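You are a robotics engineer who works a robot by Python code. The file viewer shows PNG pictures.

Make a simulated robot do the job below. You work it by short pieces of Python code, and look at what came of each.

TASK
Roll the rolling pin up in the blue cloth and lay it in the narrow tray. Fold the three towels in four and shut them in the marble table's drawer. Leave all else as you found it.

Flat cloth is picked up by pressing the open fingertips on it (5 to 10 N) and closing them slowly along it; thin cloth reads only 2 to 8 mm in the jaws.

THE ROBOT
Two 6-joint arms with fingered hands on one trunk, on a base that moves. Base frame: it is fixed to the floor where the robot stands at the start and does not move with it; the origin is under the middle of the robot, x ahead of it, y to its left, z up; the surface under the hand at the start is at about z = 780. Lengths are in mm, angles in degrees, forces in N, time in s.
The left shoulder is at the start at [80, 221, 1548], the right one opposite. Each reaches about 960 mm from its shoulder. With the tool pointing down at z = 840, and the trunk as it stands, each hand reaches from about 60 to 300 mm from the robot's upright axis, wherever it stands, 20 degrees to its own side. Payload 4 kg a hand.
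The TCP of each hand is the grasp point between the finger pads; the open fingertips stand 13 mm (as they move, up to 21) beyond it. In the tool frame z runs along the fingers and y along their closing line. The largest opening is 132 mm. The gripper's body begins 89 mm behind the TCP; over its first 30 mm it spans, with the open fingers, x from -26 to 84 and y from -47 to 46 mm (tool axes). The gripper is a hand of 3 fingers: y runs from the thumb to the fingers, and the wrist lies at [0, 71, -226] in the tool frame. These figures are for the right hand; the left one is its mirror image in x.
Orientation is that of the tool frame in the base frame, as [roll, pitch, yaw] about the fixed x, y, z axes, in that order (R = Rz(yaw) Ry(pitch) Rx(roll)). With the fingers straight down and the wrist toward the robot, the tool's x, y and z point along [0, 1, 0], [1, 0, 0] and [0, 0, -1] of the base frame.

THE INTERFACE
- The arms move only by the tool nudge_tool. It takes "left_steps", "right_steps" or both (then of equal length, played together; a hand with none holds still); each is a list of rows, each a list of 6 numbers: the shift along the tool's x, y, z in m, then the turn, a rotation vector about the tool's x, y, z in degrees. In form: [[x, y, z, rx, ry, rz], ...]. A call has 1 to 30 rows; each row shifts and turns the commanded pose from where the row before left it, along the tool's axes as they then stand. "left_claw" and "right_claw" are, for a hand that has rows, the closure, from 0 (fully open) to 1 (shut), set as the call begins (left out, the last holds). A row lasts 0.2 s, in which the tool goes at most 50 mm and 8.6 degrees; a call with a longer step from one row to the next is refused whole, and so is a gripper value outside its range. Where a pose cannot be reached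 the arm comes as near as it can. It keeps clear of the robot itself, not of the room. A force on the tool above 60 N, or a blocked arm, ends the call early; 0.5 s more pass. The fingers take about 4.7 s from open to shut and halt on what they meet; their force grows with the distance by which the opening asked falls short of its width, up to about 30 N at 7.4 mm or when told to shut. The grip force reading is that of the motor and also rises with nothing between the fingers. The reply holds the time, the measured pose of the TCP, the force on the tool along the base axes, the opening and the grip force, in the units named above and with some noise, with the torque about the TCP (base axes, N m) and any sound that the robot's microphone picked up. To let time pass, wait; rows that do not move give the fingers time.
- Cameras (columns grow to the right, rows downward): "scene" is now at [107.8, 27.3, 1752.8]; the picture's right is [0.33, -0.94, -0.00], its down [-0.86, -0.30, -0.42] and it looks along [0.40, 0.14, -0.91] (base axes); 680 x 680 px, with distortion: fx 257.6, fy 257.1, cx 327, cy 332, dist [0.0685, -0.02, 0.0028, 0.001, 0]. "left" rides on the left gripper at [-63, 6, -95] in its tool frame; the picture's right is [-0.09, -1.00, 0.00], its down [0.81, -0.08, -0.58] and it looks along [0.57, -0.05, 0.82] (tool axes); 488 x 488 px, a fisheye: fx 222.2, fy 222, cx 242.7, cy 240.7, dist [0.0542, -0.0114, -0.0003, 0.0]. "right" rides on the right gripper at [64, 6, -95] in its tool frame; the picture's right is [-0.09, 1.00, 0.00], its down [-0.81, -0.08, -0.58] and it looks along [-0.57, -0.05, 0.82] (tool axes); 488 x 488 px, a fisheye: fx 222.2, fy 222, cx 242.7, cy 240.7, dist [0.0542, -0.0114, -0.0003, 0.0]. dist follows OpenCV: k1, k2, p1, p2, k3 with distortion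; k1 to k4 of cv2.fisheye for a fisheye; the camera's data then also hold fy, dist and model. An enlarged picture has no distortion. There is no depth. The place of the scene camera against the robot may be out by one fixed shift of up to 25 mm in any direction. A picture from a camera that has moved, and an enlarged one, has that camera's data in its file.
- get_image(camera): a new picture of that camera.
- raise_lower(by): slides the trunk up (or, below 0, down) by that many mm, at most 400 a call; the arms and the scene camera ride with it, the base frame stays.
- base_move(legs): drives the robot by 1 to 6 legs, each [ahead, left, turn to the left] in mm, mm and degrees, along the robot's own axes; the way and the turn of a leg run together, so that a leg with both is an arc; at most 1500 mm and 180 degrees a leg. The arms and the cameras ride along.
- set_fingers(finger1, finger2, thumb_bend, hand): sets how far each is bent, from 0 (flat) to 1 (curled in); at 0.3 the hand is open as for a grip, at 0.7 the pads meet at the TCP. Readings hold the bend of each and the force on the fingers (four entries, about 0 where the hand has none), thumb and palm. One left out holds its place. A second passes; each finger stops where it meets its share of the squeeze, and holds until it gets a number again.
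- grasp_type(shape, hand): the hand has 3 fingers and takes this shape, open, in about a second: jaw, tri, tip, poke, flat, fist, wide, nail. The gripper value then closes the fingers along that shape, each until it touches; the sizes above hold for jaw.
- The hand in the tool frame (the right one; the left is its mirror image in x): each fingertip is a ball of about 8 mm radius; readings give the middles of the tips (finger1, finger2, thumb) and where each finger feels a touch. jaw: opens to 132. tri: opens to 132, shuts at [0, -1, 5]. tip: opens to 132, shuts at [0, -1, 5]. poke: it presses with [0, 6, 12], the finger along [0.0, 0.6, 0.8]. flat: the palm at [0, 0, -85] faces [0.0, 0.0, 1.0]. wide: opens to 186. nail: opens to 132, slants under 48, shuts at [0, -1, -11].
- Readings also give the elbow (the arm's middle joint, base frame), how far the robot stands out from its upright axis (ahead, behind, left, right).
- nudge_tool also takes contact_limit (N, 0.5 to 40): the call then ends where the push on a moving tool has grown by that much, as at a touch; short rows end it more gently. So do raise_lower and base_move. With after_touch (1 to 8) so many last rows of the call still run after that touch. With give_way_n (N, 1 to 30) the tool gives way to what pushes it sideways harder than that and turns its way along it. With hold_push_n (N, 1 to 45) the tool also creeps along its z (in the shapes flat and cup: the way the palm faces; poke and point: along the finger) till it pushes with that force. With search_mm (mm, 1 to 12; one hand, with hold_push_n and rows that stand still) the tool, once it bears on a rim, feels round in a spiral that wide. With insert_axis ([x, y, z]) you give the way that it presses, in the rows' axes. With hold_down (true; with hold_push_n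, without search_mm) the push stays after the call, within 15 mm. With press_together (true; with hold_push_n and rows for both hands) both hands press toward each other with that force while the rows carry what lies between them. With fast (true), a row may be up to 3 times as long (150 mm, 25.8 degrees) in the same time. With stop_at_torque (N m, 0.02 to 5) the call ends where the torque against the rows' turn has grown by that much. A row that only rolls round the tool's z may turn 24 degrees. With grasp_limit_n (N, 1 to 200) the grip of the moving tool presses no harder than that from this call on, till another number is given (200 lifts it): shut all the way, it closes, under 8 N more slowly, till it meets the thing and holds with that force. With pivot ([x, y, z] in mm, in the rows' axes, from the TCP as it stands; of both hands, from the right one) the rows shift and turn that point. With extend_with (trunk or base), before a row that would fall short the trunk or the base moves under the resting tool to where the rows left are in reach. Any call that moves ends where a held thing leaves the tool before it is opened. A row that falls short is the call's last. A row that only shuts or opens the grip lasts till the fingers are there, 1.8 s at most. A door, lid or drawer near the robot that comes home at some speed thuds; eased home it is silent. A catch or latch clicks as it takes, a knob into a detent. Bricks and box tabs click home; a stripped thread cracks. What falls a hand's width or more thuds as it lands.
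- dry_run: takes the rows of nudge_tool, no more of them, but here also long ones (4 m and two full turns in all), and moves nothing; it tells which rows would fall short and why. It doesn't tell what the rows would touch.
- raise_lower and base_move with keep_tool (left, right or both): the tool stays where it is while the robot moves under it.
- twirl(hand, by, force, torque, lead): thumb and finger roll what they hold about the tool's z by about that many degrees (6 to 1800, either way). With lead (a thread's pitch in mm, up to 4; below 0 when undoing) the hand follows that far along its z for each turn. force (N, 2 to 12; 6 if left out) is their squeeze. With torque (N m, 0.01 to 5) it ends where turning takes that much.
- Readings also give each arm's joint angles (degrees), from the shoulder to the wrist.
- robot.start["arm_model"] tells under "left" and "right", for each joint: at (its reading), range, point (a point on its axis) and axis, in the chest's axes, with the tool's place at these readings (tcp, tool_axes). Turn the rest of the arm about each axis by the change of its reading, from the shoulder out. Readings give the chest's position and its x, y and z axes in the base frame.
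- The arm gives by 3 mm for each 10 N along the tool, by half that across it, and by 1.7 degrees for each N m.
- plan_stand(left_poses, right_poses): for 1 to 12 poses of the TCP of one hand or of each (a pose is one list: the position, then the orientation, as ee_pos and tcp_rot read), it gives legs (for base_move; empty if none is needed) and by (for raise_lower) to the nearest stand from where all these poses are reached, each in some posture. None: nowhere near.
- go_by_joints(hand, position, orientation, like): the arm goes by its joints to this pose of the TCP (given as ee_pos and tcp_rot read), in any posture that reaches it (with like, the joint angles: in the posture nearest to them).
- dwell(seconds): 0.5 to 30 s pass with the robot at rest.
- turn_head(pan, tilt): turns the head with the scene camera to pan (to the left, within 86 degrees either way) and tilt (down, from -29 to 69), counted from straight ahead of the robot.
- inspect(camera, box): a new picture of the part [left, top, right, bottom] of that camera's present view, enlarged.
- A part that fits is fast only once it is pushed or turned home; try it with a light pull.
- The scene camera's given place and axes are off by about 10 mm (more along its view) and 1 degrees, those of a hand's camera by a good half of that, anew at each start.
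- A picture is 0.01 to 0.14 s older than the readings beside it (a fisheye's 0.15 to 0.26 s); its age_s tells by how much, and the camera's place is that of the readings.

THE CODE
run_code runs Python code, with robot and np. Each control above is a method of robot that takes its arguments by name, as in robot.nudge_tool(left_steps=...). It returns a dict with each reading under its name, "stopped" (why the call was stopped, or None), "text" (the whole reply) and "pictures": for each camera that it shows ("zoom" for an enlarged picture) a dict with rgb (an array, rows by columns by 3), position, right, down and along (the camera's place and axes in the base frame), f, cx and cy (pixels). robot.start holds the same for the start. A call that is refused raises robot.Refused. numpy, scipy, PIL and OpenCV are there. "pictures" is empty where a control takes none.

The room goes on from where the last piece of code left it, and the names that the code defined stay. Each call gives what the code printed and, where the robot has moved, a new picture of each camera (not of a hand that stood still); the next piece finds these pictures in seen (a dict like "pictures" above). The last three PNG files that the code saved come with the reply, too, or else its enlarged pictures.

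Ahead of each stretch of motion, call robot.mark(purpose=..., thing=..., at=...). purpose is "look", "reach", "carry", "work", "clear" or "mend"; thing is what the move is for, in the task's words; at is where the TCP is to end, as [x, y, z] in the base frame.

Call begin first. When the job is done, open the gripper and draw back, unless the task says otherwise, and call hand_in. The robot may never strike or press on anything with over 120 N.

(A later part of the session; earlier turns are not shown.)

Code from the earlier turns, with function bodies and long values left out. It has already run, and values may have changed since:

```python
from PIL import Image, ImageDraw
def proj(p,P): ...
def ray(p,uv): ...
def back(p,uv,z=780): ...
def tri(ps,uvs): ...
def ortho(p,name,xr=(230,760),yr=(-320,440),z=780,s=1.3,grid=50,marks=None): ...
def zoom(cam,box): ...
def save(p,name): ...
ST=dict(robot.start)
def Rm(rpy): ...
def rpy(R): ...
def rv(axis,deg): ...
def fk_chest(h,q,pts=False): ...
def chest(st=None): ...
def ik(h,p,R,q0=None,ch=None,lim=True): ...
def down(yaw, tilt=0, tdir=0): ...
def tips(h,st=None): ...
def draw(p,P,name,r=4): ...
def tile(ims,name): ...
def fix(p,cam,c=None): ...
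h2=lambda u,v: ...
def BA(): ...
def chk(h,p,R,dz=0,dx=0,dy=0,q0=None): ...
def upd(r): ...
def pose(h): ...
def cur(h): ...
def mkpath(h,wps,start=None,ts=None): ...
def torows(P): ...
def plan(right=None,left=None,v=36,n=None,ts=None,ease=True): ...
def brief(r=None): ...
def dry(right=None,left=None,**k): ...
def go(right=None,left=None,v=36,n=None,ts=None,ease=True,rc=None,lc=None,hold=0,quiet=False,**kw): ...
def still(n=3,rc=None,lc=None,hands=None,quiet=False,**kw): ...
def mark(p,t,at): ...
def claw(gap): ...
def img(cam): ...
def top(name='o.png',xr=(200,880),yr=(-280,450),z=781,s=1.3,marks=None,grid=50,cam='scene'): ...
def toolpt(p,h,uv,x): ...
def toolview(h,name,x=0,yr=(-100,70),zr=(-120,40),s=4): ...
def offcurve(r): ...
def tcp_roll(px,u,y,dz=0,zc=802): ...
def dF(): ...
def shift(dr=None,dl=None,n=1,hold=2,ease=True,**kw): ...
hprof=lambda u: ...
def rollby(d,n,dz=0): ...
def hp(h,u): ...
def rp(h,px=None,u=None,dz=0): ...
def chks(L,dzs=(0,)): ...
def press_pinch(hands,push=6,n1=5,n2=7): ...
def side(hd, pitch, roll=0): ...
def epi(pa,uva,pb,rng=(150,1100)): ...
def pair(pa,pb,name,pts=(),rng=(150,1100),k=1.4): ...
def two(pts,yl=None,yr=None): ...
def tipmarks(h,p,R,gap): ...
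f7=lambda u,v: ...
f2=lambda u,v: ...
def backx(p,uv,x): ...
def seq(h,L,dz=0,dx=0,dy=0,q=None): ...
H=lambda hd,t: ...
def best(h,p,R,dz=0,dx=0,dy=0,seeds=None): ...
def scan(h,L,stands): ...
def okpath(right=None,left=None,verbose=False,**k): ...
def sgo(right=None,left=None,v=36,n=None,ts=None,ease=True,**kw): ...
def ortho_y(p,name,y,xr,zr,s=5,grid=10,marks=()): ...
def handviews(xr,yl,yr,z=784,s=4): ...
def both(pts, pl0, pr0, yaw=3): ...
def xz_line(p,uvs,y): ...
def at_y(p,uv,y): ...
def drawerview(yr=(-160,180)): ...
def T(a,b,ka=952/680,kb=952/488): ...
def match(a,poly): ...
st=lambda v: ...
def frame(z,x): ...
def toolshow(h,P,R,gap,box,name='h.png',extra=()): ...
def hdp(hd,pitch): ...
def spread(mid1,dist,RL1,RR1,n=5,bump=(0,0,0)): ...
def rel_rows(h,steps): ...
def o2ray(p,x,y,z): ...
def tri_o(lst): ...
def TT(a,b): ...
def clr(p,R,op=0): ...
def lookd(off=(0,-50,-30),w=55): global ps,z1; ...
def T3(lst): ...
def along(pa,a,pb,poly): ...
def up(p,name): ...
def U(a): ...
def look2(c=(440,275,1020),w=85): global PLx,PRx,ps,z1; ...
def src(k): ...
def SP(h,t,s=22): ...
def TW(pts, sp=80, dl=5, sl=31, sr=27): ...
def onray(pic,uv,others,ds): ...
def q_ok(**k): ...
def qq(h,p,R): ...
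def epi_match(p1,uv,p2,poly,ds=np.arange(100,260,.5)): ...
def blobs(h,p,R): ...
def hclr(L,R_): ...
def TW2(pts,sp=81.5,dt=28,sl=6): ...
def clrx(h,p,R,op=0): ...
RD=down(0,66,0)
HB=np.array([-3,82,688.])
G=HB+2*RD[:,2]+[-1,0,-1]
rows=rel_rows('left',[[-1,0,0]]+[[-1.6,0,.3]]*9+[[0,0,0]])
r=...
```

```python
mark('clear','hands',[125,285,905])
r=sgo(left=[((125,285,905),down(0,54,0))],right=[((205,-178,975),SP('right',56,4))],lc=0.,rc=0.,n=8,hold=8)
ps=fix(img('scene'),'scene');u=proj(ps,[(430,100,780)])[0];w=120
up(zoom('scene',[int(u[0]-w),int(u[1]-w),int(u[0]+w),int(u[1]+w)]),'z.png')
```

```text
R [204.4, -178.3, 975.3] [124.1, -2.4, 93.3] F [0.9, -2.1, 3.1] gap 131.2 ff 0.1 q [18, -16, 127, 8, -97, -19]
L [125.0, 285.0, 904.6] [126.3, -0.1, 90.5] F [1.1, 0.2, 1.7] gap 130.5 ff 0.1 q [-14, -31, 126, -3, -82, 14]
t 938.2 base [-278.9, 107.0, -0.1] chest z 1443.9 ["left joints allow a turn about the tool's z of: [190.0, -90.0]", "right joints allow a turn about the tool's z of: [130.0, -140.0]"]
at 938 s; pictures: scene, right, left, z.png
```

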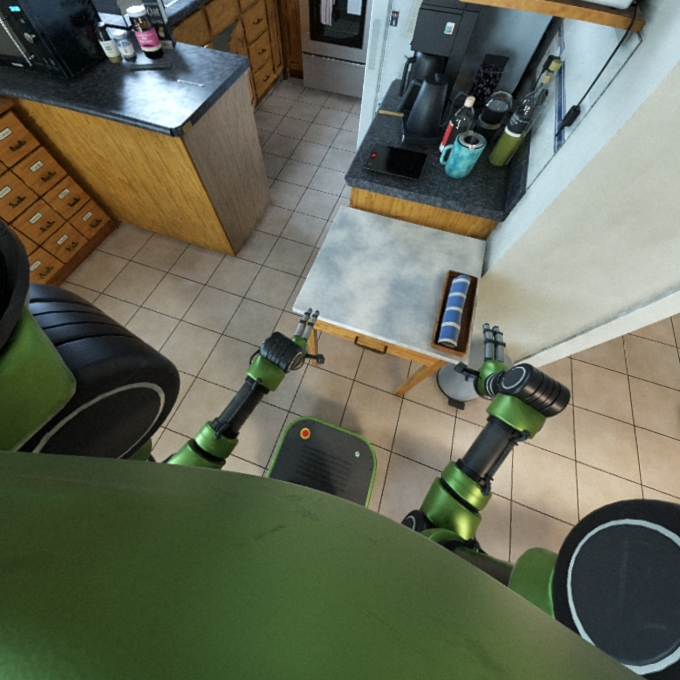

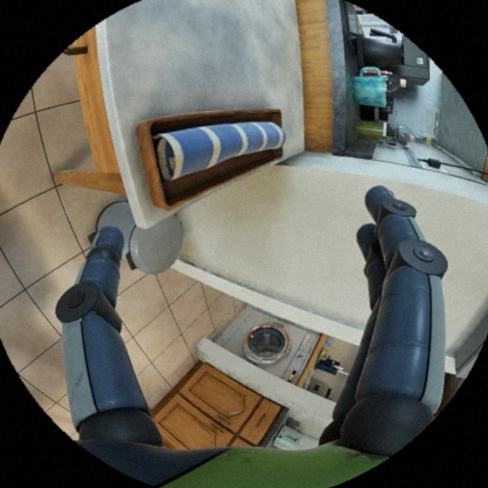

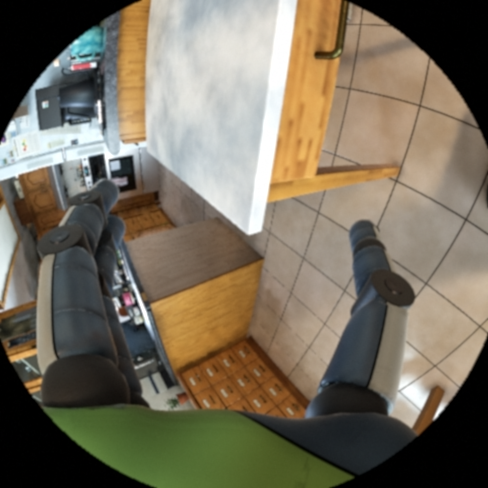

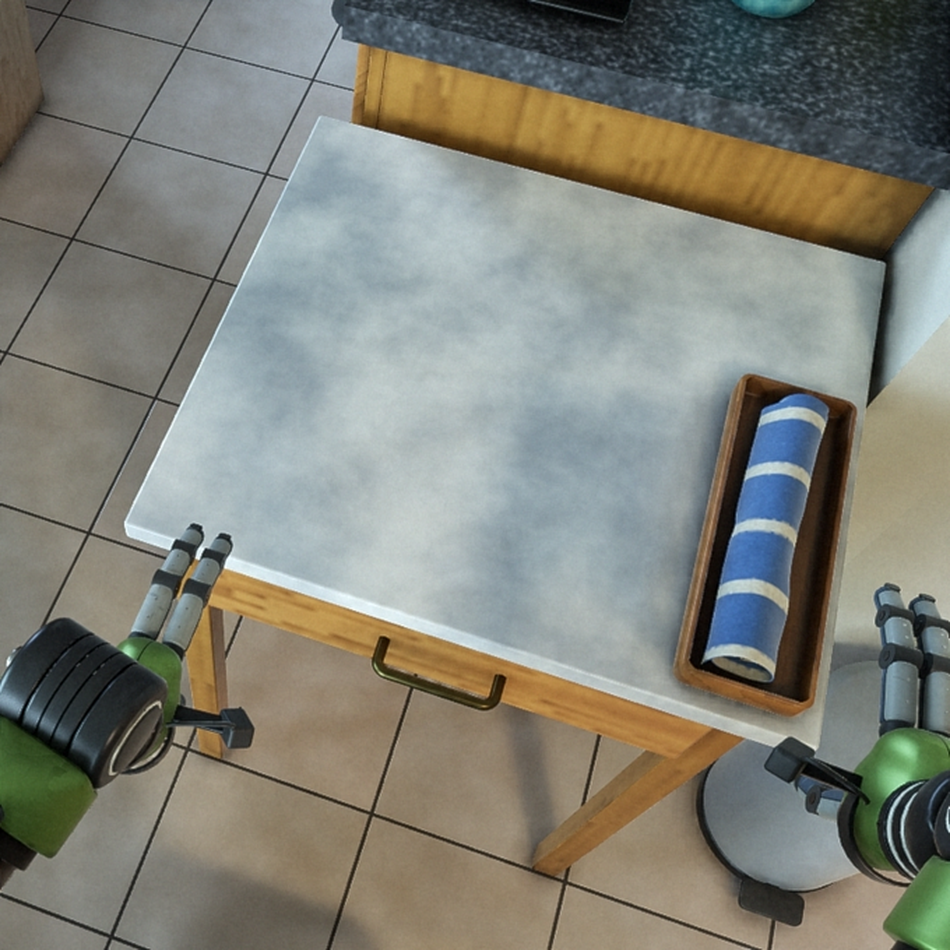

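Request:
hand_in()

```text
Handed in.
```

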